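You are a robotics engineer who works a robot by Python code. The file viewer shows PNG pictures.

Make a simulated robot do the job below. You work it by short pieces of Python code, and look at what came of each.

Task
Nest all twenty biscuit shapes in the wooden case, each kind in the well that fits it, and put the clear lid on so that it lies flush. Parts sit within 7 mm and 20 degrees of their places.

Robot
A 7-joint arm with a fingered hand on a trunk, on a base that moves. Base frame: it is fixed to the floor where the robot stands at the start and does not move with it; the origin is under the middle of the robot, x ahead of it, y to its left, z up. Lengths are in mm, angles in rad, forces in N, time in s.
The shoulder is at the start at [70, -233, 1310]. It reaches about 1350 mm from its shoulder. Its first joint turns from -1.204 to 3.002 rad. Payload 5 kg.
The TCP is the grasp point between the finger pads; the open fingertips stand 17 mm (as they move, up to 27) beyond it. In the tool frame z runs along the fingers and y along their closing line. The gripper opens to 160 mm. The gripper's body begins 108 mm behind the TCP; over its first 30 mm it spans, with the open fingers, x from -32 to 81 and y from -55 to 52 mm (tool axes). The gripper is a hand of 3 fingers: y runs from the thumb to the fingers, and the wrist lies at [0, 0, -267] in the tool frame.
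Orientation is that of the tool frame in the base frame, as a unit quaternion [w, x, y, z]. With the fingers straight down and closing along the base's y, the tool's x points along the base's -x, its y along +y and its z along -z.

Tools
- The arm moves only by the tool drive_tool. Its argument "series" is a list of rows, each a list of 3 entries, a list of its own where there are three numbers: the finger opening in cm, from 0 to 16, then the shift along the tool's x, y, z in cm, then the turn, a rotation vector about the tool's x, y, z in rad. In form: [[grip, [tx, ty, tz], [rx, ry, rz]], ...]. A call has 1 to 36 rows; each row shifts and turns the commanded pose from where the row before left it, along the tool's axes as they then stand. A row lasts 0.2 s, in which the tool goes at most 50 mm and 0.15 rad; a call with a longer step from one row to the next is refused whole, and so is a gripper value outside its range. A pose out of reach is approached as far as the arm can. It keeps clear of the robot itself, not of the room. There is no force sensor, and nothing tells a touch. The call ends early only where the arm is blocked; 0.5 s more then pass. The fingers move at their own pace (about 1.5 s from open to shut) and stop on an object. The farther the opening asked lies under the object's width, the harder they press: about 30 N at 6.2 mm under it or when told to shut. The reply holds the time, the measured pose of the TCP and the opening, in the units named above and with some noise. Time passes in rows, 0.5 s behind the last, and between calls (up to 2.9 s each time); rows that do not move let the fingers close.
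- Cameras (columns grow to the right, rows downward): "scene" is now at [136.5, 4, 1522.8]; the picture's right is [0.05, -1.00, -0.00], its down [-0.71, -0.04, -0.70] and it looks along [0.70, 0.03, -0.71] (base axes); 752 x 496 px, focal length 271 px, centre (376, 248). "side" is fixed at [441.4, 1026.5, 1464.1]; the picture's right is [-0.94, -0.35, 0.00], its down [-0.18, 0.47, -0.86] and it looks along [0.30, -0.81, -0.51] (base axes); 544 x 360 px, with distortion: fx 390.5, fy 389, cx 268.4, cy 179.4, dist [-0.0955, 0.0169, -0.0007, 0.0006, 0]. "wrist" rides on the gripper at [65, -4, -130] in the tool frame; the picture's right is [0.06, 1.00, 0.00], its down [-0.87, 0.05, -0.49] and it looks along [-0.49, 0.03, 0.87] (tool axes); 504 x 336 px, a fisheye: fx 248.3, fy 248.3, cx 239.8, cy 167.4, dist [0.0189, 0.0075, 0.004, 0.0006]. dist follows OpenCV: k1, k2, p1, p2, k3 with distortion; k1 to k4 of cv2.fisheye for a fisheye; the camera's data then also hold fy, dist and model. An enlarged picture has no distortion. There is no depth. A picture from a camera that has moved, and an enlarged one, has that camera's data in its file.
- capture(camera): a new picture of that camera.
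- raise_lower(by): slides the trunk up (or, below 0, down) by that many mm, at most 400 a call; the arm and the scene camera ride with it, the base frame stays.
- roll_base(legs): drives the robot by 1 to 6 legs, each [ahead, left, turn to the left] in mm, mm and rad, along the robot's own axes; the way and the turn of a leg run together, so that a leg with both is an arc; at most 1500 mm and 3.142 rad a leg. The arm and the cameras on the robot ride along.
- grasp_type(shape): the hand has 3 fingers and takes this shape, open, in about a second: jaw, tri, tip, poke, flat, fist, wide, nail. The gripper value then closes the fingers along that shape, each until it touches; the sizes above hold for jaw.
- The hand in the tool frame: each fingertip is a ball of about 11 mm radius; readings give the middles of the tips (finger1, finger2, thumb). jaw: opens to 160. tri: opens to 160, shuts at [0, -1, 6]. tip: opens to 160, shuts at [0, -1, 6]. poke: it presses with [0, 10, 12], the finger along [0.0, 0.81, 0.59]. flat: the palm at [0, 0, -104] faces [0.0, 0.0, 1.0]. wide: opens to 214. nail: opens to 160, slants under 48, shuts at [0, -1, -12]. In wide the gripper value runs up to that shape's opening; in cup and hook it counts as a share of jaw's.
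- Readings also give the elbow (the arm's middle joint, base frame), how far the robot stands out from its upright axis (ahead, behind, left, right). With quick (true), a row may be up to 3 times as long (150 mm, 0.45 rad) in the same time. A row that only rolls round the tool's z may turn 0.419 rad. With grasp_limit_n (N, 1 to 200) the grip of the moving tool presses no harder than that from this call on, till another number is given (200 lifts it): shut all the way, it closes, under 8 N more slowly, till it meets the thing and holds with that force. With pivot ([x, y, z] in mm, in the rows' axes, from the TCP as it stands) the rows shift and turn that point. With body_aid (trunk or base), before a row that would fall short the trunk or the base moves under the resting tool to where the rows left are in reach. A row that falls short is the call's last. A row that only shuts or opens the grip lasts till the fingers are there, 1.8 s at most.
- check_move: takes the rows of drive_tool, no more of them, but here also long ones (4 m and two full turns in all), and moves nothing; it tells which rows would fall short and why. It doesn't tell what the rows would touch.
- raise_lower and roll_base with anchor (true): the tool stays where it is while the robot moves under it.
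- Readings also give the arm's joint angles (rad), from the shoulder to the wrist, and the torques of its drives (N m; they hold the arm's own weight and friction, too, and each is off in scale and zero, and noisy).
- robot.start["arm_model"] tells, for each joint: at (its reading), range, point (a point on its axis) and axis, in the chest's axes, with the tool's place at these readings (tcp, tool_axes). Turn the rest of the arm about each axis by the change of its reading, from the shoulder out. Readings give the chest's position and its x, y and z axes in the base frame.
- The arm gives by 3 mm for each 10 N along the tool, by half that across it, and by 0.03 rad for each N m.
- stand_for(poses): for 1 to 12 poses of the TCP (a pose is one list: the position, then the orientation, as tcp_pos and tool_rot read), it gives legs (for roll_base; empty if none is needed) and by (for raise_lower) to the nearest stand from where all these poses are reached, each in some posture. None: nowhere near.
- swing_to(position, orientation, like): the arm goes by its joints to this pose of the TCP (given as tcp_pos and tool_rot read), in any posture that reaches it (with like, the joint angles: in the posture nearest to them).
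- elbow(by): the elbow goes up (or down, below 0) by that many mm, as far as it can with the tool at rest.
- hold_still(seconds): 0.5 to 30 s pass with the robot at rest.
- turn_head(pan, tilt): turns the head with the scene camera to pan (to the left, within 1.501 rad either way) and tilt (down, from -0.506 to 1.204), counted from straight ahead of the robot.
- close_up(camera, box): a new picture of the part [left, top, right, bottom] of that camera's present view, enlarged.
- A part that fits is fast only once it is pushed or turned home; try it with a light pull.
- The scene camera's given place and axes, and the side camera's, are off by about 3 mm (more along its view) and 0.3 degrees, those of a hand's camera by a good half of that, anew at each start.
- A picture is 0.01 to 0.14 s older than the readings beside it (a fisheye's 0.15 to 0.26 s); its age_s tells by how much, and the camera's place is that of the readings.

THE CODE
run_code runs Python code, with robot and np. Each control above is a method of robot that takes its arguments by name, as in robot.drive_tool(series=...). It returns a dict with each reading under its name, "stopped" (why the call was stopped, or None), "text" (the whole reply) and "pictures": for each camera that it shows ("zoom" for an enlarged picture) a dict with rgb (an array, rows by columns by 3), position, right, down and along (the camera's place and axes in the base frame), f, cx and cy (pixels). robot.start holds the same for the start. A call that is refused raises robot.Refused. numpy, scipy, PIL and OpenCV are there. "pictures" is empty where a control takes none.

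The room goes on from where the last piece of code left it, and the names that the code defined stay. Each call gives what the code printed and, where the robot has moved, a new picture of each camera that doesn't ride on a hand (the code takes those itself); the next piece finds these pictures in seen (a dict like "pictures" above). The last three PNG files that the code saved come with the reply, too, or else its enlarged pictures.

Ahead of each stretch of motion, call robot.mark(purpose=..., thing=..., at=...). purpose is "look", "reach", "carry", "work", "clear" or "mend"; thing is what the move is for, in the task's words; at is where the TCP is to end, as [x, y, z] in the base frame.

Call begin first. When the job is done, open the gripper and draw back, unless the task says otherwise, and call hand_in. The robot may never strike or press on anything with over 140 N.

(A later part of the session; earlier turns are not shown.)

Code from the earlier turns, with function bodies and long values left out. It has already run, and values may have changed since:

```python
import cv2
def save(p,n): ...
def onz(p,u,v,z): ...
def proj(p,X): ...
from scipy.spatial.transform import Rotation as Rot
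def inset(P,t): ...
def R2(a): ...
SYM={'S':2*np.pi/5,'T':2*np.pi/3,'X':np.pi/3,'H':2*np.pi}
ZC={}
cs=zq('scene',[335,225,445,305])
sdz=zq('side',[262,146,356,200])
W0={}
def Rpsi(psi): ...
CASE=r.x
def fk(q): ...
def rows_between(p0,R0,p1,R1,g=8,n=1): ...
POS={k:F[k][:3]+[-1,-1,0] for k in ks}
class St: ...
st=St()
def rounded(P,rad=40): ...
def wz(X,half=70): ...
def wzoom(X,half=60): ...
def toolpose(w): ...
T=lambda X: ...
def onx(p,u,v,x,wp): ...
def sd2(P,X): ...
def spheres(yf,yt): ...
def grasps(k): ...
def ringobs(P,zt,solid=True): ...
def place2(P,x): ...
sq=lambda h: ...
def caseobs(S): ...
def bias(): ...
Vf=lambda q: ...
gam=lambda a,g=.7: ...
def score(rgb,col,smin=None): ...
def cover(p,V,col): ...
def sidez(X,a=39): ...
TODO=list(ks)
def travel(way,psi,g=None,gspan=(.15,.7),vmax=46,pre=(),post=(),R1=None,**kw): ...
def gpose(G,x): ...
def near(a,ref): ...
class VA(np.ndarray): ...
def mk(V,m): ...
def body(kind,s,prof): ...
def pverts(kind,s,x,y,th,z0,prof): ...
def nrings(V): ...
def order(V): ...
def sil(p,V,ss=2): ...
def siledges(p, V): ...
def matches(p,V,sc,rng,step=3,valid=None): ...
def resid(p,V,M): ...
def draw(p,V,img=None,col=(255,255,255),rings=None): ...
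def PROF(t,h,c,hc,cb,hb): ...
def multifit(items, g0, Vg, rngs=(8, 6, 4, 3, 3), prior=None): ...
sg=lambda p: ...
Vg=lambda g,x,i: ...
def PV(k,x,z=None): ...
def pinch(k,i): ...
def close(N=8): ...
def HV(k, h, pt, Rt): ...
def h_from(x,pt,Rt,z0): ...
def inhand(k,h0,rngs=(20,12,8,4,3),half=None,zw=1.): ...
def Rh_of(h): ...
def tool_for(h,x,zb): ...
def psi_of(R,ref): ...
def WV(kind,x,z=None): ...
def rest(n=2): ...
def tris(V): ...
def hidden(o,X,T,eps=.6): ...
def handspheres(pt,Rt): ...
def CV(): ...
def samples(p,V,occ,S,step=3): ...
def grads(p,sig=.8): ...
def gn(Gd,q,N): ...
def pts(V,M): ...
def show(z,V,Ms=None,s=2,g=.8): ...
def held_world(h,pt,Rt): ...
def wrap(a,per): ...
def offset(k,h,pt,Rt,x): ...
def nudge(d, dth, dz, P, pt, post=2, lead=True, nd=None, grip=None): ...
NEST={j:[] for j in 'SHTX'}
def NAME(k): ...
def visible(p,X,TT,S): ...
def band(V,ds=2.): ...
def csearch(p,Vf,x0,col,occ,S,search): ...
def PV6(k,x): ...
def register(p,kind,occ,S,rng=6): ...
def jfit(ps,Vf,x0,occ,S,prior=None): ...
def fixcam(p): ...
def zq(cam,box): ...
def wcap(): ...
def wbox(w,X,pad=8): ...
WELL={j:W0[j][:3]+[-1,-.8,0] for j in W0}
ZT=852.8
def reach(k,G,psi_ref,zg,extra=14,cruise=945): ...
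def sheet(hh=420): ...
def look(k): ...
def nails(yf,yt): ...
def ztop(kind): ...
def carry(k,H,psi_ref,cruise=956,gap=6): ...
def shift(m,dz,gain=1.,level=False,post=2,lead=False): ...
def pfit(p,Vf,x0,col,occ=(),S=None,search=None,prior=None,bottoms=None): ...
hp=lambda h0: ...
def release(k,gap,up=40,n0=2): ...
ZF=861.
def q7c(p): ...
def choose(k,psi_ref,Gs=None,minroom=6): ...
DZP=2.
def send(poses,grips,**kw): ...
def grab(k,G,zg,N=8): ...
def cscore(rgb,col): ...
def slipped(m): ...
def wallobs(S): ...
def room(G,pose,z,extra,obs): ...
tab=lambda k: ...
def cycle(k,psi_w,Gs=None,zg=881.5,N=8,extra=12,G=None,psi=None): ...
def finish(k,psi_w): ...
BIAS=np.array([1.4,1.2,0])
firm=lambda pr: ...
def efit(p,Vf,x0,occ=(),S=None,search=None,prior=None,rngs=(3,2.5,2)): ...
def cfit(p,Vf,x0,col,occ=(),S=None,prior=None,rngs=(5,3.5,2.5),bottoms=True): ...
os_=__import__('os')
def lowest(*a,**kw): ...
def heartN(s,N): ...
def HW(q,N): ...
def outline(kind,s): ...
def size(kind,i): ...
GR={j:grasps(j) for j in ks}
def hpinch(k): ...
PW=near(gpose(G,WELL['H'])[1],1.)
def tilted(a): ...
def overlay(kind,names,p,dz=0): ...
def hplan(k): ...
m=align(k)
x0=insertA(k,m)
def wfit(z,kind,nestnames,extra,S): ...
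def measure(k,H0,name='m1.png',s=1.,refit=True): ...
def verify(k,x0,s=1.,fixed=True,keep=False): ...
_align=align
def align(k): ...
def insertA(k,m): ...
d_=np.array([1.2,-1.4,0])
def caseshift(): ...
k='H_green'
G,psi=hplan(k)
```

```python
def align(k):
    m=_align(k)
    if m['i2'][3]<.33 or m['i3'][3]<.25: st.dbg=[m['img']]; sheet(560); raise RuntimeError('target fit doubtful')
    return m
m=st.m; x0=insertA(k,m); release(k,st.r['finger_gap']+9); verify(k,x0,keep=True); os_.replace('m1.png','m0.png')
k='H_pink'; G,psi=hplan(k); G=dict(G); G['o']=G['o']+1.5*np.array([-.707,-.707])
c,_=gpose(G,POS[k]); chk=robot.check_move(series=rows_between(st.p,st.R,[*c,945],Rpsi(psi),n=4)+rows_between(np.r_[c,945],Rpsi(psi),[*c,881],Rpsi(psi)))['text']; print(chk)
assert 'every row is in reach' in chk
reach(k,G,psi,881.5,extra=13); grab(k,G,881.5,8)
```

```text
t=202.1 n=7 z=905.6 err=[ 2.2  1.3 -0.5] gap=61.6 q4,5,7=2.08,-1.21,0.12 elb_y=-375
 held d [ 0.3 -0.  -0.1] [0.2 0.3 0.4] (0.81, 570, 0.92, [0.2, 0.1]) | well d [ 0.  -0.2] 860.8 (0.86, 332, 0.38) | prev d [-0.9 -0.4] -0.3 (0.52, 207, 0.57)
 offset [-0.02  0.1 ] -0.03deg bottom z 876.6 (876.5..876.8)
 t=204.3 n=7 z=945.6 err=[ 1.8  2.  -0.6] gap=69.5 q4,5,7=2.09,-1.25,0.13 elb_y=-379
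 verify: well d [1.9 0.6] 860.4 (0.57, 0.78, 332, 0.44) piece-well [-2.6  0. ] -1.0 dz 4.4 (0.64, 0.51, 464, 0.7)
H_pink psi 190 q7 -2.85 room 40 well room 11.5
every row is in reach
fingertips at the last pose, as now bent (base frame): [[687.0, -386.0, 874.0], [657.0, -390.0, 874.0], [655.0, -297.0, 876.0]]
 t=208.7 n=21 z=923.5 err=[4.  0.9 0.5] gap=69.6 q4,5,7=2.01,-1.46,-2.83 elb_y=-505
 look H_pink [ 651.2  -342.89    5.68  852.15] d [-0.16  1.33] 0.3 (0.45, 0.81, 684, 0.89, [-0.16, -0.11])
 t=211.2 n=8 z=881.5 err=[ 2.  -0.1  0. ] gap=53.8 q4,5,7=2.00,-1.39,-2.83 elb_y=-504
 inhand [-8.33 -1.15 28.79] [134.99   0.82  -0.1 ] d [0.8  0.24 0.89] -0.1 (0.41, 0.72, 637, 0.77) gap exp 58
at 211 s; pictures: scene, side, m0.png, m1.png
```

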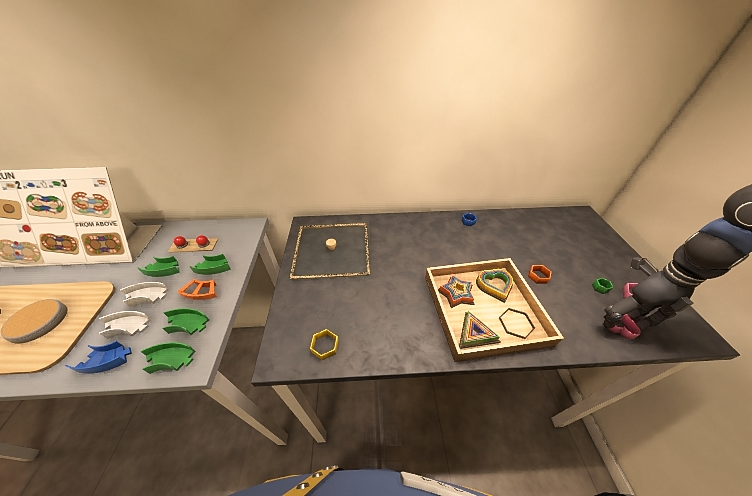

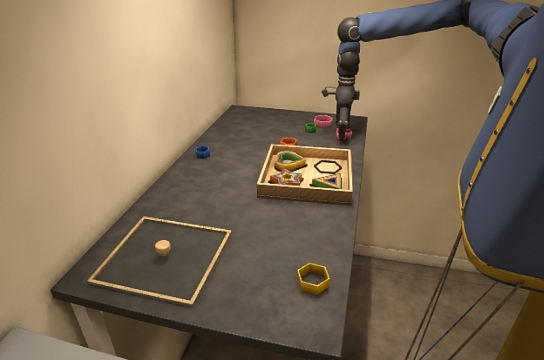

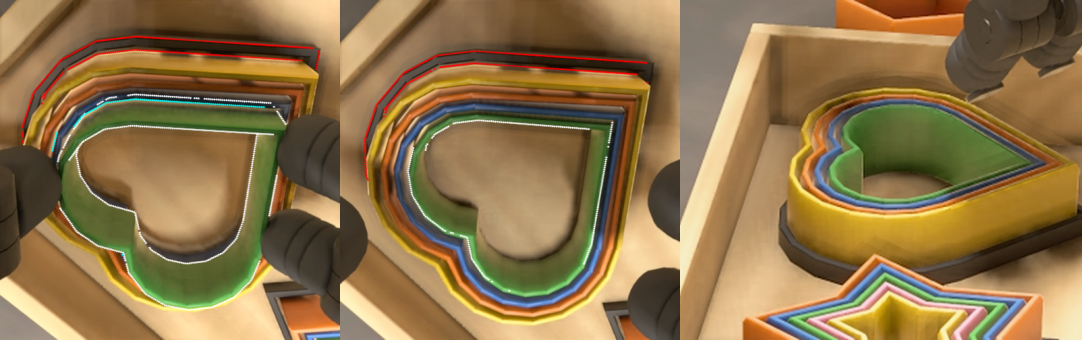

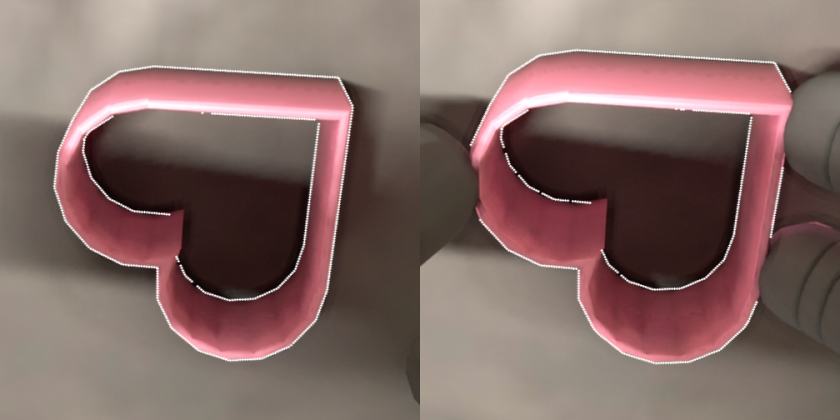

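```python
def carry(k,H,psi_ref,cruise=956,gap=6,c0=None):
    kind=k[0]; x=POS[NEST[kind][-1]] if NEST[kind] else WELL[kind]; h=H.copy(); h[4:]=0; best=None
    for i in range(int(round(2*np.pi/SYM[kind]))):
        p1,R1=tool_for(h,x+[0,0,i*SYM[kind]],ZF+ztop(kind)+gap); psi=psi_of(R1,psi_ref)
        if best is None or abs(psi-psi_ref)<abs(best[1]-psi_ref): best=(p1,psi)
    p1,psi=best; robot.mark(purpose='carry',thing=NAME(k)+' to its well',at=[*p1[:2],p1[2]-15]); p1=p1-BIAS
    c0=c0 or (932 if st.p[1]<-300 and st.p[0]<850 else cruise)
    travel([[*st.p[:2],c0],[*p1[:2],cruise],p1],psi,post=[0,0])
BIAS=np.array([1.9,1.3,-.5])
finish(k,PW)
```

```text
t=215.5 n=21 z=925.3 err=[ 2.9  0.8 -1.1] gap=53.8 q4,5,7=2.08,-1.29,0.12 elb_y=-390
 held d [-0.2  0.2  0.1] [-0.3 -0.  -0.4] (0.84, 540, 0.6, [0.6, 0.1]) | well d [0.6 0.4] 860.8 (0.89, 334, 0.42) | prev d [-0.3 -0.4] 0.0 (0.44, 254, 0.83)
 offset [-1.33  0.36] 0.35deg bottom z 897.6 (896.9..898.3)
 t=216.4 n=4 z=918.9 err=[ 2.7  1.8 -0.7] gap=53.8 q4,5,7=2.09,-1.29,0.13 elb_y=-386
 held d [-0.1  0.   0.1] [ 0.2  0.2 -0.1] (0.81, 540, 0.59, [0.5, -0.1]) | well d [0.5 0.3] 860.8 (0.82, 336, 0.42) | prev d [-0.4 -0.3] 0.0 (0.43, 245, 0.79)
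 offset [0.73 0.37] -0.22deg bottom z 890.8 (890.7..890.9)
 t=217.5 n=5 z=910.4 err=[ 2.5  0.6 -0.9] gap=53.8 q4,5,7=2.08,-1.28,0.12 elb_y=-382
 held d [ 0.1 -0.   0. ] [ 0.1 -0.   0.2] (0.9, 511, 0.57, [0.5, -0.2]) | well d [0.5 0.5] 861.0 (0.74, 327, 0.4) | prev d [-0.2 -0.6] 0.1 (0.52, 203, 0.73)
 offset [-0.31  0.  ] -0.13deg bottom z 881.6 (881.5..881.7)
 t=219.9 n=7 z=950.4 err=[ 3.4 -0.2 -0.6] gap=62.3 q4,5,7=2.10,-1.28,0.14 elb_y=-380
 verify: well d [ 0.4 -0.4] 860.5 (0.74, 0.67, 330, 0.45) piece-well [-3.8 -0.4] -0.4 dz 1.4 (0.51, 0.59, 410, 0.66)
at 220 s; pictures: scene, side, m1.png
```

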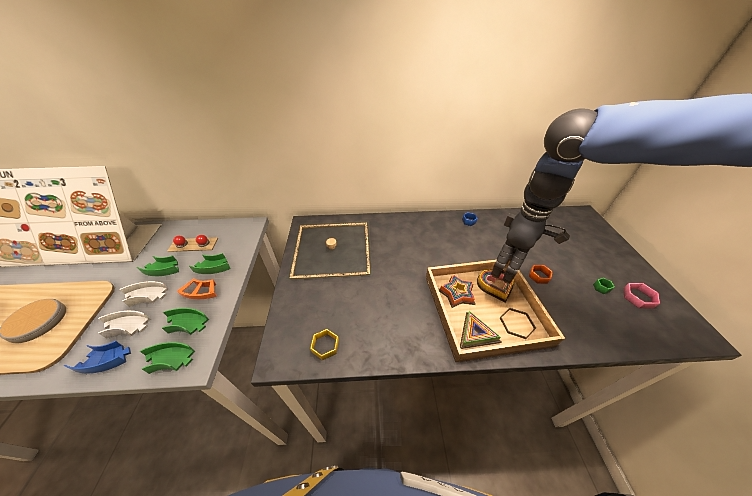

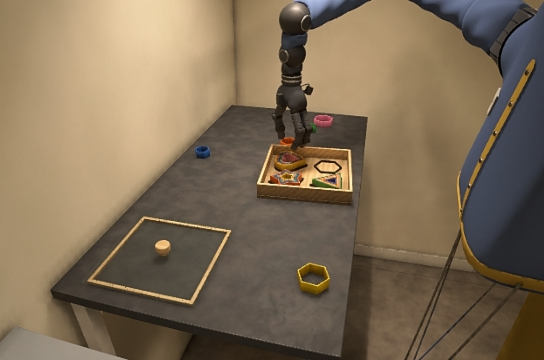

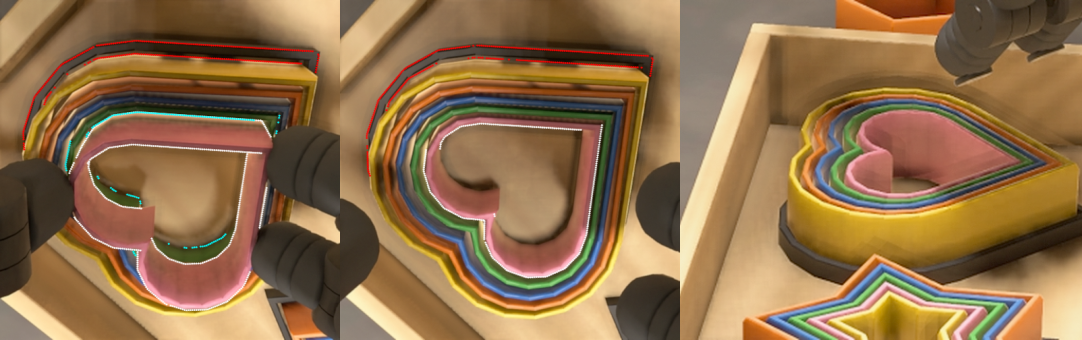

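```python
PW=near(gpose(GR['X_pink'][0],WELL['X'])[1],0); oth=[ringobs(place2(outline(j,size(j,0)),WELL[j]),888) for j in 'STH']
print(np.degrees(PW),room(GR['X_pink'][0],WELL['X'],890,3,[caseobs]),room(GR['X_pink'][0],WELL['X'],890,3,oth))
k='X_pink'; G,psi=choose(k,PW,minroom=8); c,_=gpose(G,POS[k])
chk=robot.check_move(series=rows_between(st.p,st.R,[*c,940],Rpsi(psi),n=4)+rows_between(np.r_[c,940],Rpsi(psi),[*c,881],Rpsi(psi)))['text']; assert 'every row is in reach' in chk,chk
reach(k,G,psi,881.5,extra=13,cruise=940); grab(k,G,881.5,8); os_.replace('m1.png','m0.png')
carry(k,st.H,PW,gap=9); m=align(k); st.dbg=[m['img']]; sheet(460)
```

```text
-48.78382845454124 5.420432563634872 12.367537645804907
 choose X_pink 32 room 25
 t=222.5 n=13 z=923.5 err=[ 3.8 -0.3  0.7] gap=81.7 q4,5,7=1.62,-1.40,-0.32 elb_y=-491
 look X_pink [ 757.11 -455.29    0.56  852.26] d [-0.54 -1.72] 0.2 (0.32, 0.79, 681, 0.83, [0.21, 0.03])
 t=225.3 n=8 z=881.5 err=[2.8 1.1 0.7] gap=64.9 q4,5,7=1.62,-1.32,-0.32 elb_y=-490
 inhand [ 2.67 -0.93 29.08] [ 0.03 -0.36  0.34] d [2.67 0.37 1.18] 0.0 (0.23, 0.57, 634, 0.7) gap exp 70
 t=228.5 n=15 z=906.6 err=[ 1.7  0.8 -0.5] gap=65.0 q4,5,7=2.34,-1.29,2.04 elb_y=-434
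 held d [-0.2 -0.2  0.2] [ 0.   0.4 -0.4] (0.66, 636, 0.62, [-2.2, -0.5]) | well d [-0.7 -0.4] 860.9 (0.96, 395, 0.64)
 offset [-0.78  0.69] 0.20deg bottom z 879.0 (878.9..879.0)
 t=229.4 n=4 z=897.9 err=[2.9 1.6 1.1] gap=65.0 q4,5,7=2.33,-1.28,2.03 elb_y=-436
 held d [ 0.2  0.1 -0.2] [-0.1  0.1  0. ] (0.66, 653, 0.67, [-2.0, 0.1]) | well d [-0.2 -1.9] 860.6 (0.69, 299, 0.82)
 offset [ 0.5  -0.98] 0.10deg bottom z 869.1 (869.0..869.2)
 t=230.1 n=3 z=897.6 err=[2.5 2.1 1. ] gap=64.8 q4,5,7=2.33,-1.28,2.02 elb_y=-435
 held d [ 0.2  0.4 -0.2] [-0.3  0.1 -0.1] (0.66, 656, 0.67, [-2.1, 0.3]) | well d [ 0.3 -1.1] 860.6 (0.68, 301, 0.84)
 offset [ 0.75 -0.81] -0.30deg bottom z 868.4 (868.3..868.5)
 t=230.8 n=3 z=897.3 err=[2.  2.5 1.3] gap=64.8 q4,5,7=2.33,-1.28,2.02 elb_y=-434
 held d [ 0.3  0.3 -0.2] [-0.4  0.  -0.1] (0.66, 656, 0.68, [-2.0, 0.4]) | well d [ 0.2 -1.1] 860.6 (0.69, 302, 0.84)
 offset [ 0.63 -0.79] -0.25deg bottom z 868.5 (868.4..868.6)
 t=231.6 n=3 z=897.0 err=[2.  0.4 0.2] gap=62.4 q4,5,7=2.33,-1.28,2.03 elb_y=-439
 held d [-0.   0.1  0.1] [ 0.3 -0.1  0.2] (0.51, 628, 0.71, [-1.1, 0.4]) | well d [-0.4 -1.6] 859.9 (0.66, 354, 0.83)
 offset [-0.41 -0.18] 0.33deg bottom z 869.1 (868.8..869.4)
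at 232 s; pictures: scene, side, m0.png, m1.png
```

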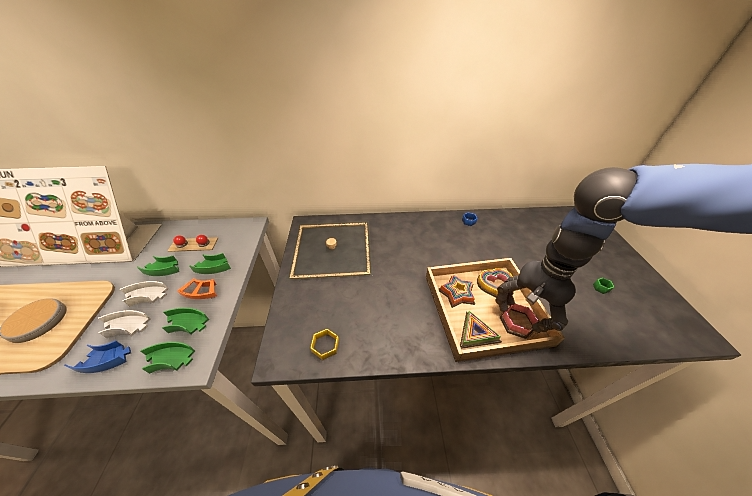

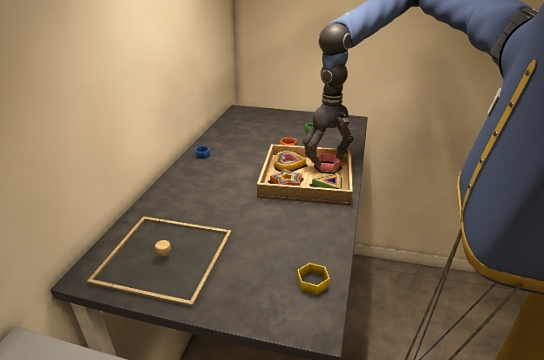

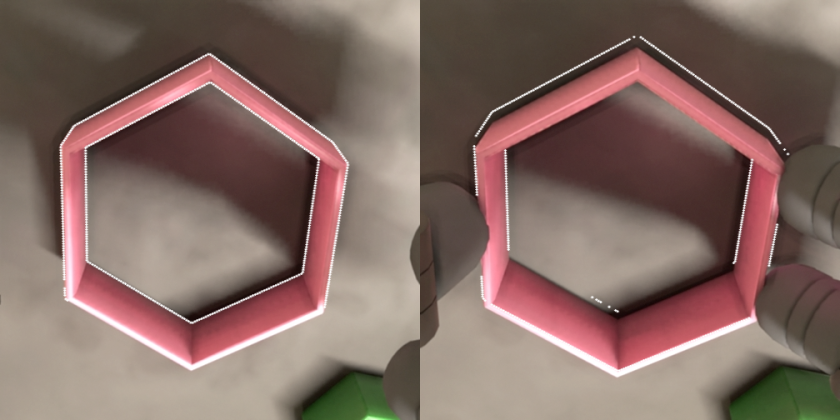

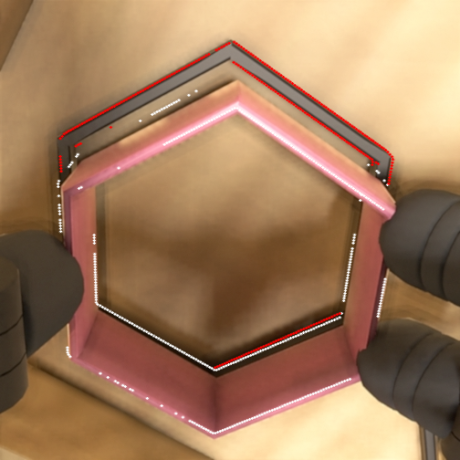

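```python
def refit(z,pt,Rt,H0):
    S=handspheres(pt,Rt); Vf=lambda h:HV(k,h,pt,Rt); best=None
    for dx in np.arange(-3.5,1.1,.75):
        h0=H0+[dx,0,0,0,0,0]; h,info,M=efit(z,Vf,h0,S=S,search={0:(.6,.2),1:(1.5,.25),3:(.03,.01)},prior=lambda h:np.r_[(h[2]-h0[2])*5,(h[4:]-h0[4:])*150],rngs=(3,2.5,2))
        en=csearch(z,Vf,h,k[2:],(),S,{0:(.25,.25)})[1]; sc_=info[1]+en
        if best is None or sc_>best[0]: best=(sc_,h,info,en)
    print(best[1][:3],np.degrees(best[1][3:]),best[2:]); return best[1]
st.H=refit(m['z'],m['pt'],m['Rt'],st.H); m=measure(k,st.H,s=1.2); st.H=m['h']; print(st.r['fingertips'])
```

```text
[ 0.55 -0.56 29.57] [ 0.02  1.02 -1.69] ((0.26, 0.92, 625), 0.67)
 held d [ 0.  -0.   0.1] [0. 0. 0.] (0.94, 616, 0.68, [0.0, 0.5]) | well d [-1.1 -1.7] 860.4 (0.98, 409, 0.81)
 offset [-2.8   0.82] 0.33deg bottom z 868.6 (867.5..869.7)
[[14.8, 42.1, 6.3], [-15.2, 42.0, 5.9], [0.3, -41.6, 5.7]]
at 232 s; pictures: m1.png
```

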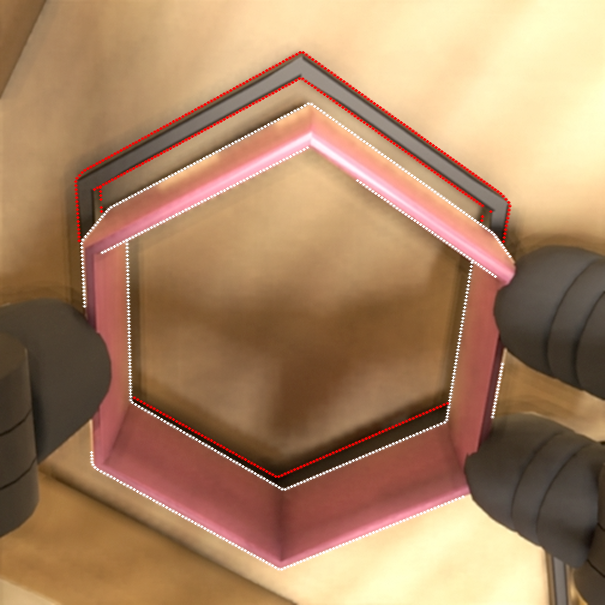

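```python
robot.mark(purpose='mend',thing=NAME(k)+' centred over its well',at=list(st.p+np.r_[m['d'],-7]))
shift(m,1.6,gain=.9,level=True); st.m=m=measure(k,st.H,refit=False,name=None)
if np.linalg.norm(m['d'])>.8: shift(m,-.2,gain=.65); st.m=m=measure(k,st.H,refit=False,name=None)
if np.linalg.norm(m['d'])>1.0: raise RuntimeError('not centred')
robot.mark(purpose='carry',thing=NAME(k)+' to its well',at=list(st.p+[0,0,-8]))
x0=insertA(k,m); release(k,st.r['finger_gap']+10); verify(k,x0,keep=True)
def grab(k,G,zg,N=8):
    x,pt,Rt=look(k); POS[k]=x; c,psi=gpose(G,x); dpsi=wrap(psi-psi_of(Rt,psi),2*np.pi); d=c-pt[:2]; p0=st.p.copy(); R1=Rot.from_euler('z',dpsi).as_matrix()@st.R; st.psi+=dpsi
    poses=[(np.r_[p0[:2]+d*a,p0[2]+(zg-p0[2])*f],R1) for a,f in((.7,.2),(1,.52),(1,.8),(1,.95),(1,1),(1,1),(1,1),(1,1))]
    r=send(poses,[st.g]*6+[0.,0.],grasp_limit_n=N)
    w=wcap(); pt2,Rt2=toolpose(w); S=handspheres(pt2,Rt2); Vf=lambda h:HV(k,h,pt2,Rt2)
    h0=h_from(x,np.r_[c,zg-.4],Rpsi(psi),ZT); z=wbox(w,np.asarray(Vf(h0)),12); pr=lambda h:np.r_[(h[2]-h0[2])*5,(h[4:]-h0[4:])*120]
    h1,_,_=pfit(z,Vf,h0,k[2:],S=S,search={0:(4,.3),1:(4,.3),3:(.1,.015)},prior=pr); out=[]
    for hs in [h1]+[np.r_[dx+h0[0],h1[1],h0[2],h1[3],h0[4:]] for dx in(-1.2,-.4,.4,1.2)]:
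        h,info,M=efit(z,Vf,hs,S=S,prior=pr,rngs=(3,2.5,2)); en=csearch(z,Vf,h,k[2:],(),S,{0:(.1,.1)})[1]; out.append((info[1]+en-.03*abs(h[0]-h0[0]),h,info+(en,),M))
    _,h,info,M=max(out,key=lambda a:a[0])
    print(' inhand',h[:3],np.degrees(h[3:]),'d',h[:3]-h0[:3],np.degrees(h[3]-h0[3]).round(1),info,'gap exp',round(G['gap'])); st.dbg.append(show(z,[Vf(h)],[M],1.)); sheet(340); st.H=h
    if info[3]<.5 or info[1]<.65 or abs(r['finger_gap']-G['gap'])>11: raise RuntimeError('grasp doubtful')
    return h
_align2=align
def align(k):
    m=_align2(k)
    if np.linalg.norm(m['hc'][:2]-m['h'][:2])>1.3: st.dbg=[m['img']]; sheet(560); raise RuntimeError('in-hand pose doubtful')
    return m
```

```text
t=232.3 n=3 z=898.6 err=[ 3.5 -0.5 -0.5] gap=61.3 q4,5,7=2.32,-1.27,2.02 elb_y=-433
 held d [-0.7 -0.4  0.2] [ 0.  -0.2 -1.2] (0.93, 623, 0.66, [-0.1, -0.1]) | well d [-0.3 -1.8] 860.2 (0.95, 403, 0.82)
 offset [-1.25  0.93] -0.15deg bottom z 868.6 (868.2..869.1)
 t=233.0 n=3 z=898.4 err=[ 2.7  0.6 -0.2] gap=61.3 q4,5,7=2.33,-1.27,2.02 elb_y=-433
 held d [-0.4 -0.5  0.3] [-0.  -0.5 -0.2] (0.84, 631, 0.61, [-0.3, 0.0]) | well d [ 0.2 -2.3] 860.7 (0.9, 298, 0.84)
 offset [0.88 0.34] -0.17deg bottom z 867.8 (867.3..868.2)
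 t=234.1 n=5 z=892.8 err=[2.2 1.3 0.8] gap=61.3 q4,5,7=2.32,-1.27,2.02 elb_y=-432
 held d [-0.2 -0.5  0.3] [-0.2 -0.6 -0. ] (0.86, 645, 0.6, [-0.2, 0.0]) | well d [-1.1 -1.1] 860.5 (0.86, 310, 0.83)
 offset [0.46 0.25] -0.22deg bottom z 864.2 (863.7..864.6)
 t=236.3 n=7 z=932.8 err=[ 3.7  1.1 -0.3] gap=70.6 q4,5,7=2.34,-1.32,2.03 elb_y=-436
 verify: well d [ 0.4 -2.9] 859.9 (0.19, 0.9, 390, 0.67) piece-well [-0.1 -0.7] -0.0 dz 4.7 (0.15, 0.6, 570, 0.72)
at 236 s; pictures: scene, side, m1.png
```

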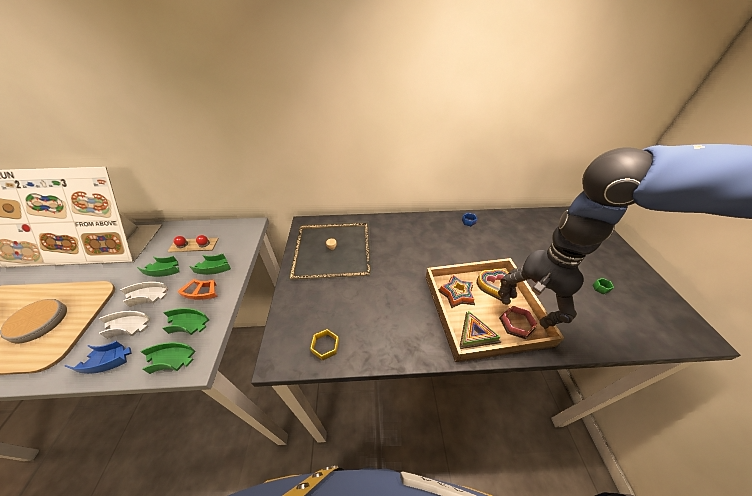

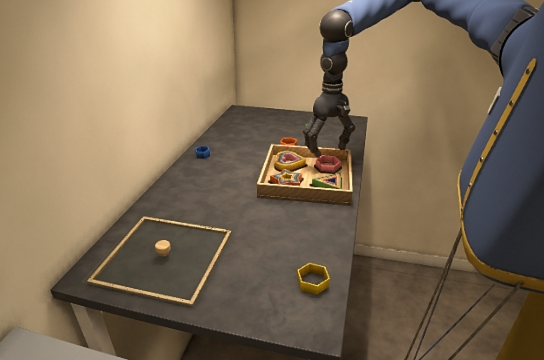

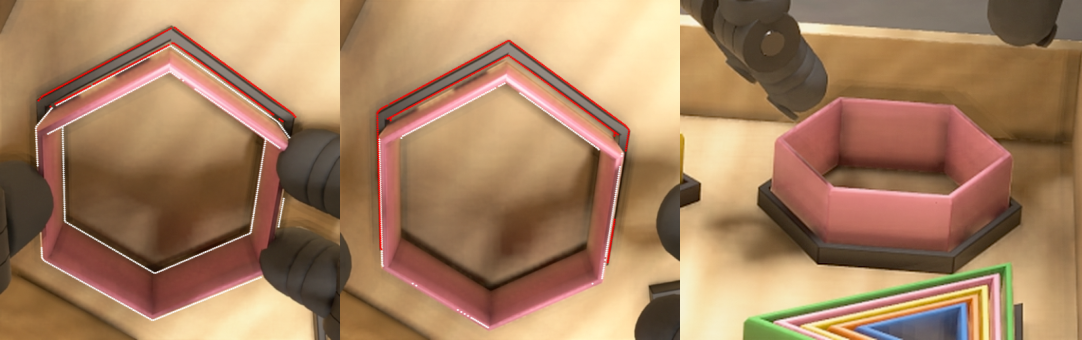

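```python
def sidecheck(k,s=520):
    kind=k[0]; p3=sidez([*WELL[kind][:2],876],26); p3['position']=p3['position']-np.array([-3.7,-1.5,0])-np.r_[W0[kind][:2]-WELL[kind][:2],0]
    w=wcap(); pt,Rt=toolpose(w); S=handspheres(pt,Rt)
    x6,i6,M6=efit(p3,lambda x:PV6(k,x),[*POS[k],ZF,0,0],occ=[CV(),WV(kind,WELL[kind])]+[PV(j,POS[j],ZF) for j in NEST[kind] if j!=k],S=S,prior=lambda x:(x[:2]-POS[k][:2])*8,rngs=(6,4,3,2)); print(k,x6[:3]-POS[k],round(x6[3]-ZF,2),np.degrees(x6[4:]),i6)
    return draw(p3,WV(kind,WELL[kind]),overlay(kind,[k],p3),(255,0,0))
st.dbg=[sidecheck(k)]; sheet(460); caseshift()
```

```text
X_pink [0.31 0.06 0.  ] 0.78 [-0.1   0.28] (0.4, 0.96, 286)
case corners moved [[0.0, 0.0], [-2.8, 15.3], [0.0, 0.0], [0.0, 0.0]]
at 236 s; pictures: m1.png
```

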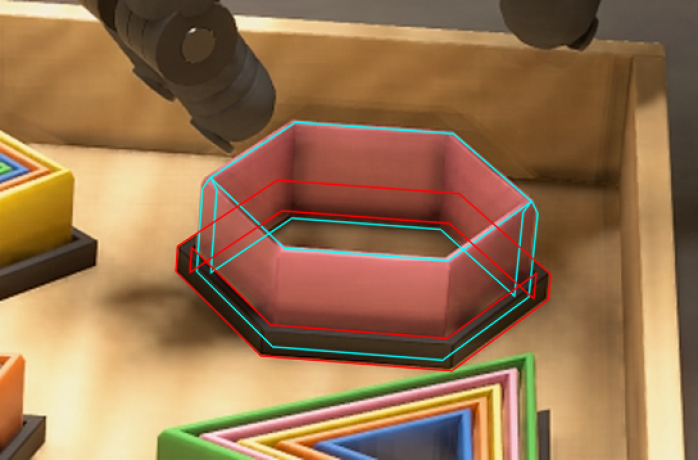

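```python
d_=np.array([-.2,-1.8,0]); WELL['X']=WELL['X']+d_; POS['X_pink']=POS['X_pink']+d_
k='X_yellow'; G,psi=choose(k,PW); reach(k,G,psi,881.5,extra=12,cruise=948); grab(k,G,881.5,8); os_.replace('m1.png','m0.png'); finish(k,PW)
```

```text
choose X_yellow -1 room 240
 t=239.6 n=16 z=923.5 err=[ 2.1  0.8 -0.8] gap=72.9 q4,5,7=2.22,-1.19,2.19 elb_y=80
 look X_yellow [567.49 425.15  -0.02 852.08] d [-0.92 -3.64] 0.2 (0.3, 0.99, 656, 0.97, [0.2, 0.01])
 t=242.4 n=8 z=881.5 err=[ 1.4  0.3 -0.5] gap=57.4 q4,5,7=2.20,-1.18,2.18 elb_y=86
 inhand [ 0.7  -1.4  29.61] [ 0.36 -0.11 -0.21] d [ 0.7  -0.1   1.31] 0.4 (0.22, 1.0, 627, 0.97) gap exp 62
 t=246.0 n=17 z=926.1 err=[ 1.7  0.7 -1. ] gap=57.3 q4,5,7=2.35,-1.31,2.05 elb_y=-436
 held d [-0.4 -0.1  0.1] [-0.   0.1 -0.6] (0.93, 569, 0.86, [-0.1, -0.2]) | well d [-1.1 -0.5] 860.2 (0.91, 296, 0.84) | prev d [0.1 0.2] 0.1 (0.38, 312, 0.76)
 offset [-1.14  0.86] 0.42deg bottom z 897.1 (896.7..897.5)
 t=246.8 n=4 z=919.6 err=[2.3 0.3 0.9] gap=57.3 q4,5,7=2.34,-1.31,2.04 elb_y=-436
 held d [ 0.  -0.   0.1] [0.  0.  0.1] (0.94, 577, 0.86, [0.1, -0.1]) | well d [-0.6  1. ] 860.0 (0.98, 284, 0.83) | prev d [0.  0.2] -0.0 (0.43, 264, 0.66)
 offset [-0.1   1.39] -0.20deg bottom z 889.7 (889.5..890.0)
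 t=248.3 n=7 z=903.4 err=[ 2.5  1.4 -0.7] gap=57.3 q4,5,7=2.33,-1.29,2.03 elb_y=-433
 held d [ 0.1 -0.1  0.1] [ 0.1 -0.   0.3] (0.8, 590, 0.9, [0.0, 0.1]) | well d [1.2 0.4] 860.6 (0.83, 324, 0.85) | prev d [-1.   0.4] -0.0 (0.47, 251, 0.75)
 offset [0.34 0.18] -0.33deg bottom z 874.6 (874.3..874.9)
 t=250.8 n=7 z=943.4 err=[ 2.8 -0.8  0.4] gap=65.6 q4,5,7=2.35,-1.33,2.05 elb_y=-437
 verify: well d [-1.2 -0.2] 859.6 (0.24, 0.98, 441, 0.67) piece-well [-0.  0.] -0.2 dz 2.6 (0.58, 0.6, 515, 0.93)
at 251 s; pictures: scene, side, m0.png, m1.png
```

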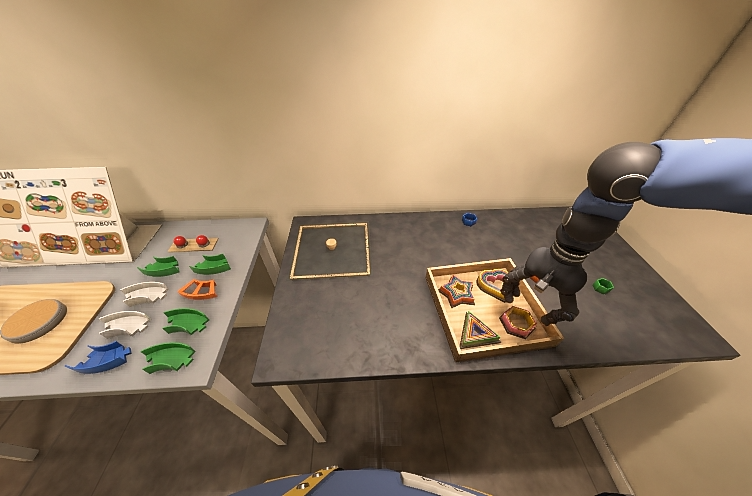

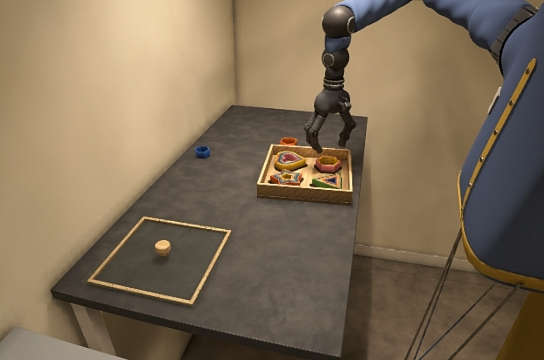

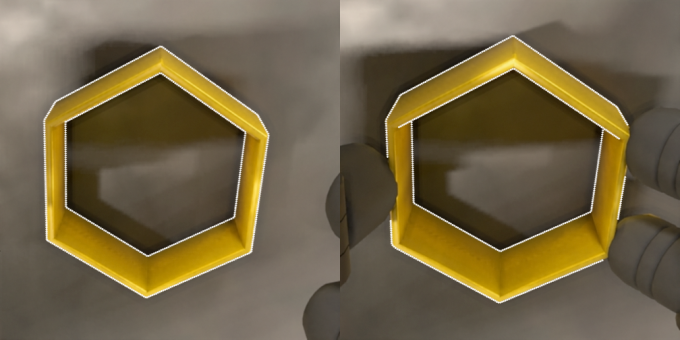

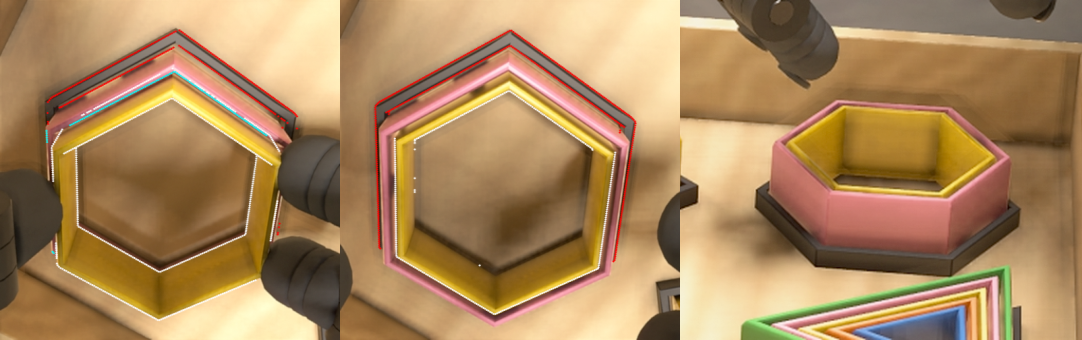

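```python
k='X_orange'; G,psi=choose(k,PW,minroom=14); cycle(k,PW,G=G,psi=psi); os_.replace('m1.png','m0.png')
k='X_blue'; G,psi=choose(k,PW,minroom=20); cycle(k,PW,G=G,psi=psi)
```

```text
choose X_orange -29 room 16
 t=253.0 n=9 z=923.5 err=[ 1.5  0.1 -0.7] gap=65.6 q4,5,7=1.86,-1.28,1.26 elb_y=-425
 look X_orange [ 823.05 -196.63    0.55  852.27] d [-0.53 -1.06] 0.1 (0.5, 0.96, 625, 0.86, [0.26, -0.19])
 t=255.7 n=8 z=881.5 err=[2.6 0.4 0.1] gap=49.7 q4,5,7=1.85,-1.23,1.25 elb_y=-424
 inhand [ 0.72 -1.01 29.06] [59.71 -0.09 -0.59] d [0.72 0.29 0.76] -0.3 (0.33, 0.94, 594, 0.79) gap exp 54
 t=257.9 n=10 z=925.6 err=[ 1.  -1.1  1.2] gap=49.2 q4,5,7=2.35,-1.32,2.04 elb_y=-434
 held d [-0.  -0.2  0.2] [ 0.1  0.2 -0.1] (0.94, 508, 0.77, [0.1, -0.3]) | well d [-0.9  2. ] 860.8 (0.99, 338, 0.76) | prev d [-0.1 -0.1] -0.0 (0.58, 281, 0.86)
 offset [0.03 2.34] -0.00deg bottom z 898.5 (898.2..898.8)
 t=258.8 n=4 z=918.3 err=[ 1.4 -0.2  0.8] gap=49.2 q4,5,7=2.35,-1.31,2.04 elb_y=-436
 held d [-0.  -0.1  0.2] [-0.  -0.2  0.1] (0.93, 515, 0.85, [0.0, 0.0]) | well d [-0.6 -0.3] 860.6 (0.79, 313, 0.77) | prev d [-0.6  0.1] 0.1 (0.57, 230, 0.86)
 offset [-0.72 -0.3 ] 0.07deg bottom z 889.2 (889.0..889.4)
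 t=260.1 n=6 z=905.0 err=[ 2.2  0.5 -0.3] gap=49.2 q4,5,7=2.34,-1.29,2.03 elb_y=-434
 held d [ 0.1 -0.  -0. ] [ 0.2 -0.1  0.1] (0.89, 527, 0.87, [0.0, 0.0]) | well d [0.1 0.5] 860.3 (0.78, 329, 0.87) | prev d [-0.8  0.2] -0.0 (0.56, 226, 0.81)
 offset [-0.1  -0.14] -0.10deg bottom z 875.8 (875.5..876.1)
 t=262.3 n=7 z=945.0 err=[ 2.1 -0.8  0.7] gap=57.8 q4,5,7=2.36,-1.33,2.05 elb_y=-437
 verify: well d [-0.7  0.4] 861.0 (0.15, 0.94, 446, 0.61) piece-well [-0.3  0.6] -0.4 dz 3.8 (0.71, 0.74, 447, 0.96)
 choose X_blue 9 room 30
 t=265.7 n=14 z=923.5 err=[1.4 1.7 0.3] gap=57.8 q4,5,7=1.22,-1.17,0.58 elb_y=-189
 look X_blue [1082.33  -29.69    0.15  852.84] d [-0.83 -1.08] 0.2 (0.41, 0.73, 588, 0.9, [-0.04, 0.05])
 t=268.3 n=8 z=881.5 err=[ 2.6  1.  -0.1] gap=42.4 q4,5,7=1.21,-1.13,0.59 elb_y=-184
 inhand [ 0.53 -0.91 29.29] [ 0.27  0.15 -0.72] d [0.53 0.34 0.99] 0.3 (0.23, 0.96, 550, 0.8) gap exp 46
 t=271.5 n=15 z=925.8 err=[1.1 0.7 0.9] gap=41.3 q4,5,7=2.35,-1.32,2.06 elb_y=-437
 held d [ 0.1 -0.6  0.3] [ 0.  -0.3  0.1] (0.95, 432, 0.65, [0.3, -0.4]) | well d [-0.6  0.3] 860.7 (0.97, 335, 0.81) | prev d [-0.3  0.1] -0.1 (0.41, 239, 0.86)
 offset [-0.62  1.67] -0.15deg bottom z 898.3 (898.0..898.6)
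 t=272.4 n=4 z=918.6 err=[ 2.3 -0.   0.3] gap=41.3 q4,5,7=2.35,-1.30,2.05 elb_y=-437
 held d [-0.2 -0.   0.2] [ 0.  -0.1 -0.1] (0.93, 447, 0.66, [0.2, 0.2]) | well d [0.4 0.2] 860.9 (0.8, 319, 0.86) | prev d [-1.1  0.4] -0.1 (0.7, 195, 0.87)
 offset [-0.23  0.46] 0.33deg bottom z 888.4 (888.3..888.5)
 t=273.5 n=5 z=909.7 err=[1.  2.3 0.6] gap=41.3 q4,5,7=2.34,-1.29,2.04 elb_y=-436
 held d [-0.2  0.   0.1] [-0.1 -0.  -0.3] (0.89, 458, 0.69, [0.1, 0.1]) | well d [0.  0.2] 860.5 (0.86, 332, 0.88) | prev d [-1.1  0.2] -0.1 (0.38, 185, 0.85)
 offset [ 0.22 -0.77] -0.17deg bottom z 880.6 (880.6..880.7)
 t=275.7 n=7 z=949.7 err=[ 2.6 -1.1  0.7] gap=49.0 q4,5,7=2.36,-1.34,2.06 elb_y=-440
 verify: well d [-1.2 -0.8] 861.0 (0.16, 0.94, 437, 0.72) piece-well [1.  0.9] -0.5 dz 4.3 (0.49, 0.6, 370, 0.83)
at 276 s; pictures: scene, side, m0.png, m1.png
```

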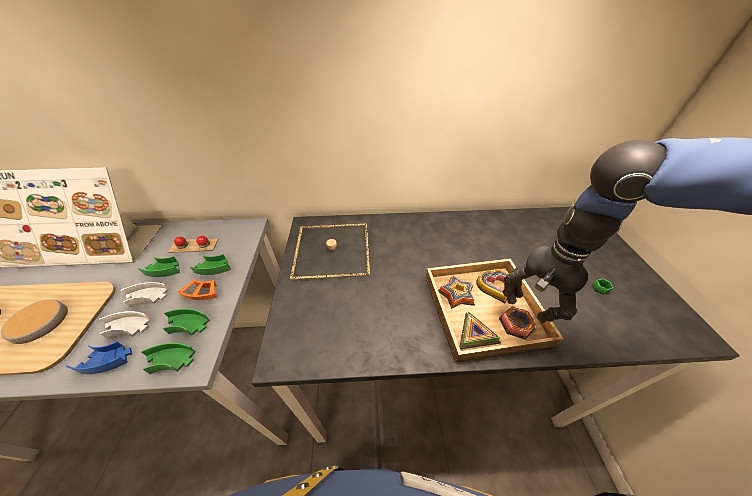

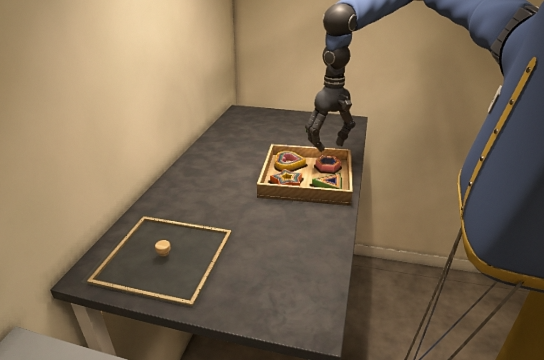

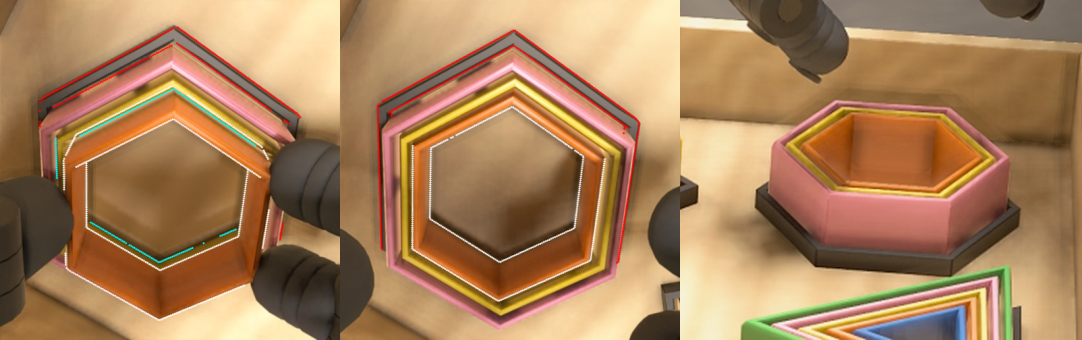

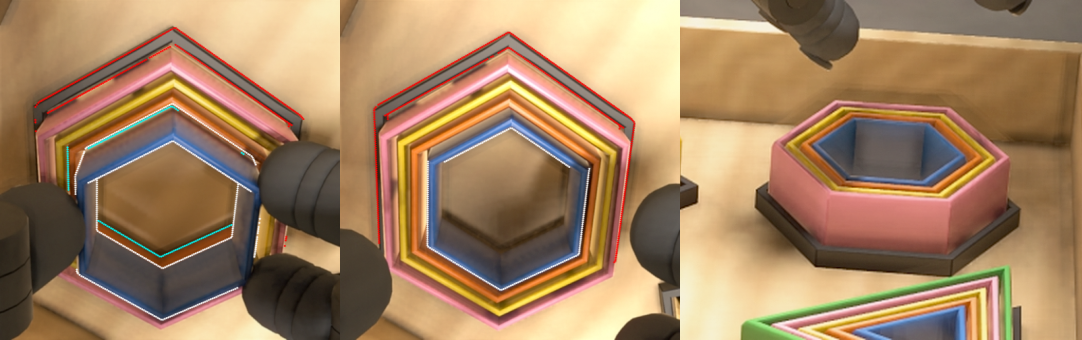

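```python
k='X_green'; G,psi=choose(k,PW,minroom=14); reach(k,G,psi,881.5,extra=12,cruise=945); grab(k,G,881.5,8); finish(k,PW); print(TODO)
```

```text
choose X_green -69 room 176
 t=278.2 n=12 z=923.5 err=[ 0.7  2.1 -0.7] gap=49.0 q4,5,7=1.72,-1.37,1.62 elb_y=-479
 look X_green [ 786.31 -363.71    0.91  851.14] d [-0.88  1.1 ] 0.9 (0.76, 0.65, 539, 0.97, [0.37, -0.65])
 t=281.2 n=8 z=881.5 err=[1.5 0.5 0.4] gap=33.0 q4,5,7=1.71,-1.29,1.61 elb_y=-477
 inhand [ 0.65 -1.21 29.37] [119.97  -0.21  -0.83] d [ 0.65 -0.26  1.07] -0.0 (0.3, 0.92, 495, 0.94) gap exp 38
 t=283.8 n=12 z=925.9 err=[ 2.4  0.9 -0.3] gap=32.3 q4,5,7=2.35,-1.32,2.06 elb_y=-436
 held d [0.1 0.4 0.1] [0.2 0.6 0.3] (0.94, 353, 0.75, [0.2, 0.1]) | well d [-0.7  1.4] 860.5 (0.8, 319, 0.81) | prev d [-1.2  0.2] 0.0 (0.51, 182, 0.57)
 offset [-0.93  0.74] 0.02deg bottom z 896.6 (896.3..896.9)
 t=284.7 n=4 z=920.1 err=[ 1.9  0.9 -0.9] gap=32.3 q4,5,7=2.34,-1.30,2.05 elb_y=-435
 held d [-0.  0.  0.] [-0.   0.3 -0. ] (0.98, 353, 0.78, [0.2, -0.2]) | well d [1.2 0.4] 860.6 (0.79, 325, 0.88) | prev d [-1.1  0.3] 0.0 (0.52, 162, 0.76)
 offset [-0.54 -0.7 ] -0.01deg bottom z 890.7 (890.7..890.8)
 t=286.0 n=6 z=910.0 err=[ 1.5  1.2 -1.2] gap=32.3 q4,5,7=2.34,-1.29,2.05 elb_y=-434
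 held d [0.  0.  0.1] [ 0.   0.3 -0.1] (0.98, 357, 0.81, [0.2, -0.2]) | well d [-0.2  0.9] 860.9 (0.84, 340, 0.87) | prev d [-1.3  0.3] -0.0 (0.44, 169, 0.73)
 offset [0.06 1.19] 0.01deg bottom z 879.8 (879.8..879.9)
 t=288.3 n=7 z=950.0 err=[1.3 1.3 0.5] gap=39.4 q4,5,7=2.36,-1.34,2.06 elb_y=-434
 verify: well d [-0.2  0.3] 860.6 (0.26, 0.97, 396, 0.71) piece-well [0.6 1.7] -0.1 dz 4.0 (0.15, 0.64, 299, 0.88)
[]
at 288 s; pictures: scene, side, m1.png
```

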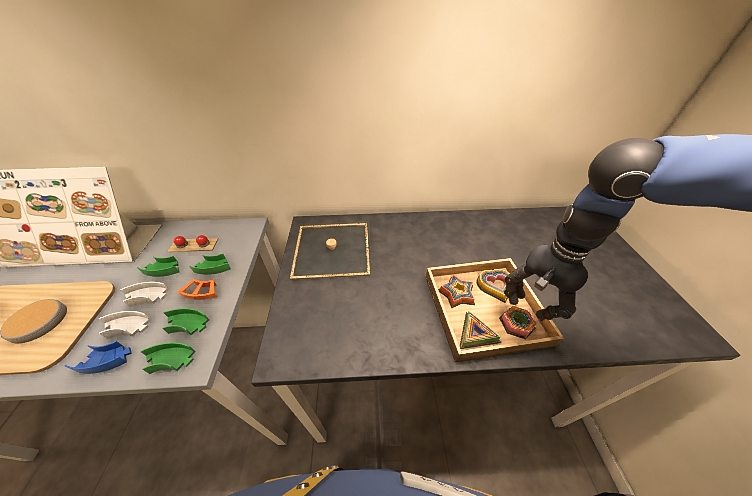

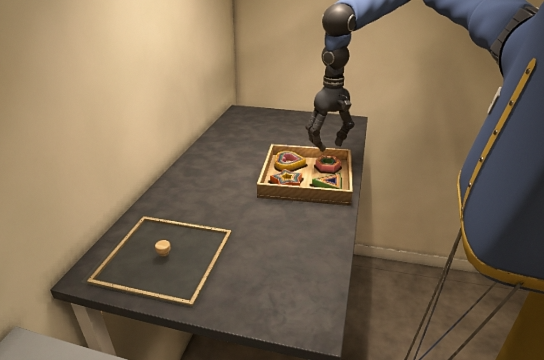

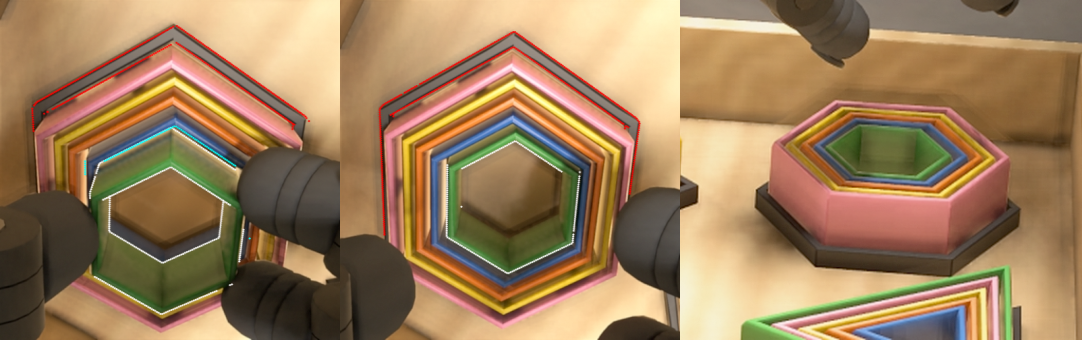

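```python
def rect(hu,hv): return np.array([[hu,hv],[-hu,hv],[-hu,-hv],[hu,-hv]],float)
def RB(hu,hv,t,h):
    P=rect(hu,hv); return np.vstack([np.c_[inset(P,a),np.full(4,b)] for a,b in[(0,h),(t,h),(t,0),(0,0)]])
def RV(x,y,th,z0,hu,hv,t,h):
    B=RB(hu,hv,t,h); return mk(np.c_[B[:,:2]@R2(th).T+[x,y],B[:,2]+z0],4)
sc=seen['scene']; Ls=zq('scene',[282,214,390,286]); LID={}
for nm,p_,x0 in [('scene0',ZC['lid'],[911,466]),('side',ZC['lid_s'],[906,467]),('scene1',Ls,[911,465])]:
    q=np.array([*x0,np.radians(6.8),124,124,8,6.]); Vf=lambda q:RV(q[0],q[1],q[2],853,*q[3:])
    q,info,M=efit(p_,Vf,q,search={0:(8,.5),1:(8,.5),2:(.03,.005)},rngs=(8,6,4,3,2.5)); LID[nm]=q; print(nm,q,np.degrees(q[2]).round(2),info)
img=draw(Ls,Vf(q))
for nm,p_ in[('scene0',cs),('side',sdz)]:
    Vc=lambda q:RV(q[0],q[1],q[2],853,*q[3:]); q0=np.r_[CASE[:2]+([0,0] if nm=='scene0' else [-3.7,-1.5]),W0['S'][2],133,133,8,45.]
    q,info,M=efit(p_,Vc,q0,rngs=(8,6,4,3,2.5)); print('case',nm,q,np.degrees(q[2]).round(2),info); LID['c'+nm]=q
p_=ZC['knob_s']; c_=LID['side'][:2]; d=np.linalg.norm(np.r_[c_,880]-p_['position']); dep=(np.r_[c_,880]-p_['position'])@p_['along']
print('knob px/mm',p_['f']/dep,[proj(p_,[*c_,zz_])[0].round() for zz_ in(860,863,870,876,882,888)])
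def circ(c,r,z_): a=np.linspace(0,2*np.pi,60); return np.c_[c[0]+r*np.cos(a),c[1]+r*np.sin(a),np.full(60,z_)]
im2=p_['rgb'].copy()
for r_,z_ in[(15,888),(15,876),(9,863)]: cv2.polylines(im2,[np.round(proj(p_,circ(c_,r_,z_))).astype(np.int32)],True,(0,255,255),1)
st.dbg=[img,im2]; sheet(460)
```

```text
scene0 [912.23 469.46   0.11 122.07 122.45   4.58   9.05] 6.52 (0.35, 0.82, 1085)
side [913.42 461.74   0.12 125.26 125.39   8.2    0.04] 6.64 (0.1, 1.0, 780)
scene1 [913.44 469.09   0.11 123.51 125.03   8.11   4.6 ] 6.54 (0.12, 0.8, 1116)
case scene0 [698.14   1.41   0.2  132.4  132.82   6.61  47.53] 11.23 (0.1, 0.83, 1090)
case side [695.98   3.52   0.2  132.84 131.53   5.99  47.35] 11.39 (0.22, 0.73, 835)
knob px/mm 5.045602932388929 [array([287., 234.]), array([285., 222.]), array([280., 195.]), array([276., 172.]), array([272., 148.]), array([267., 125.])]
at 288 s; pictures: m1.png
```

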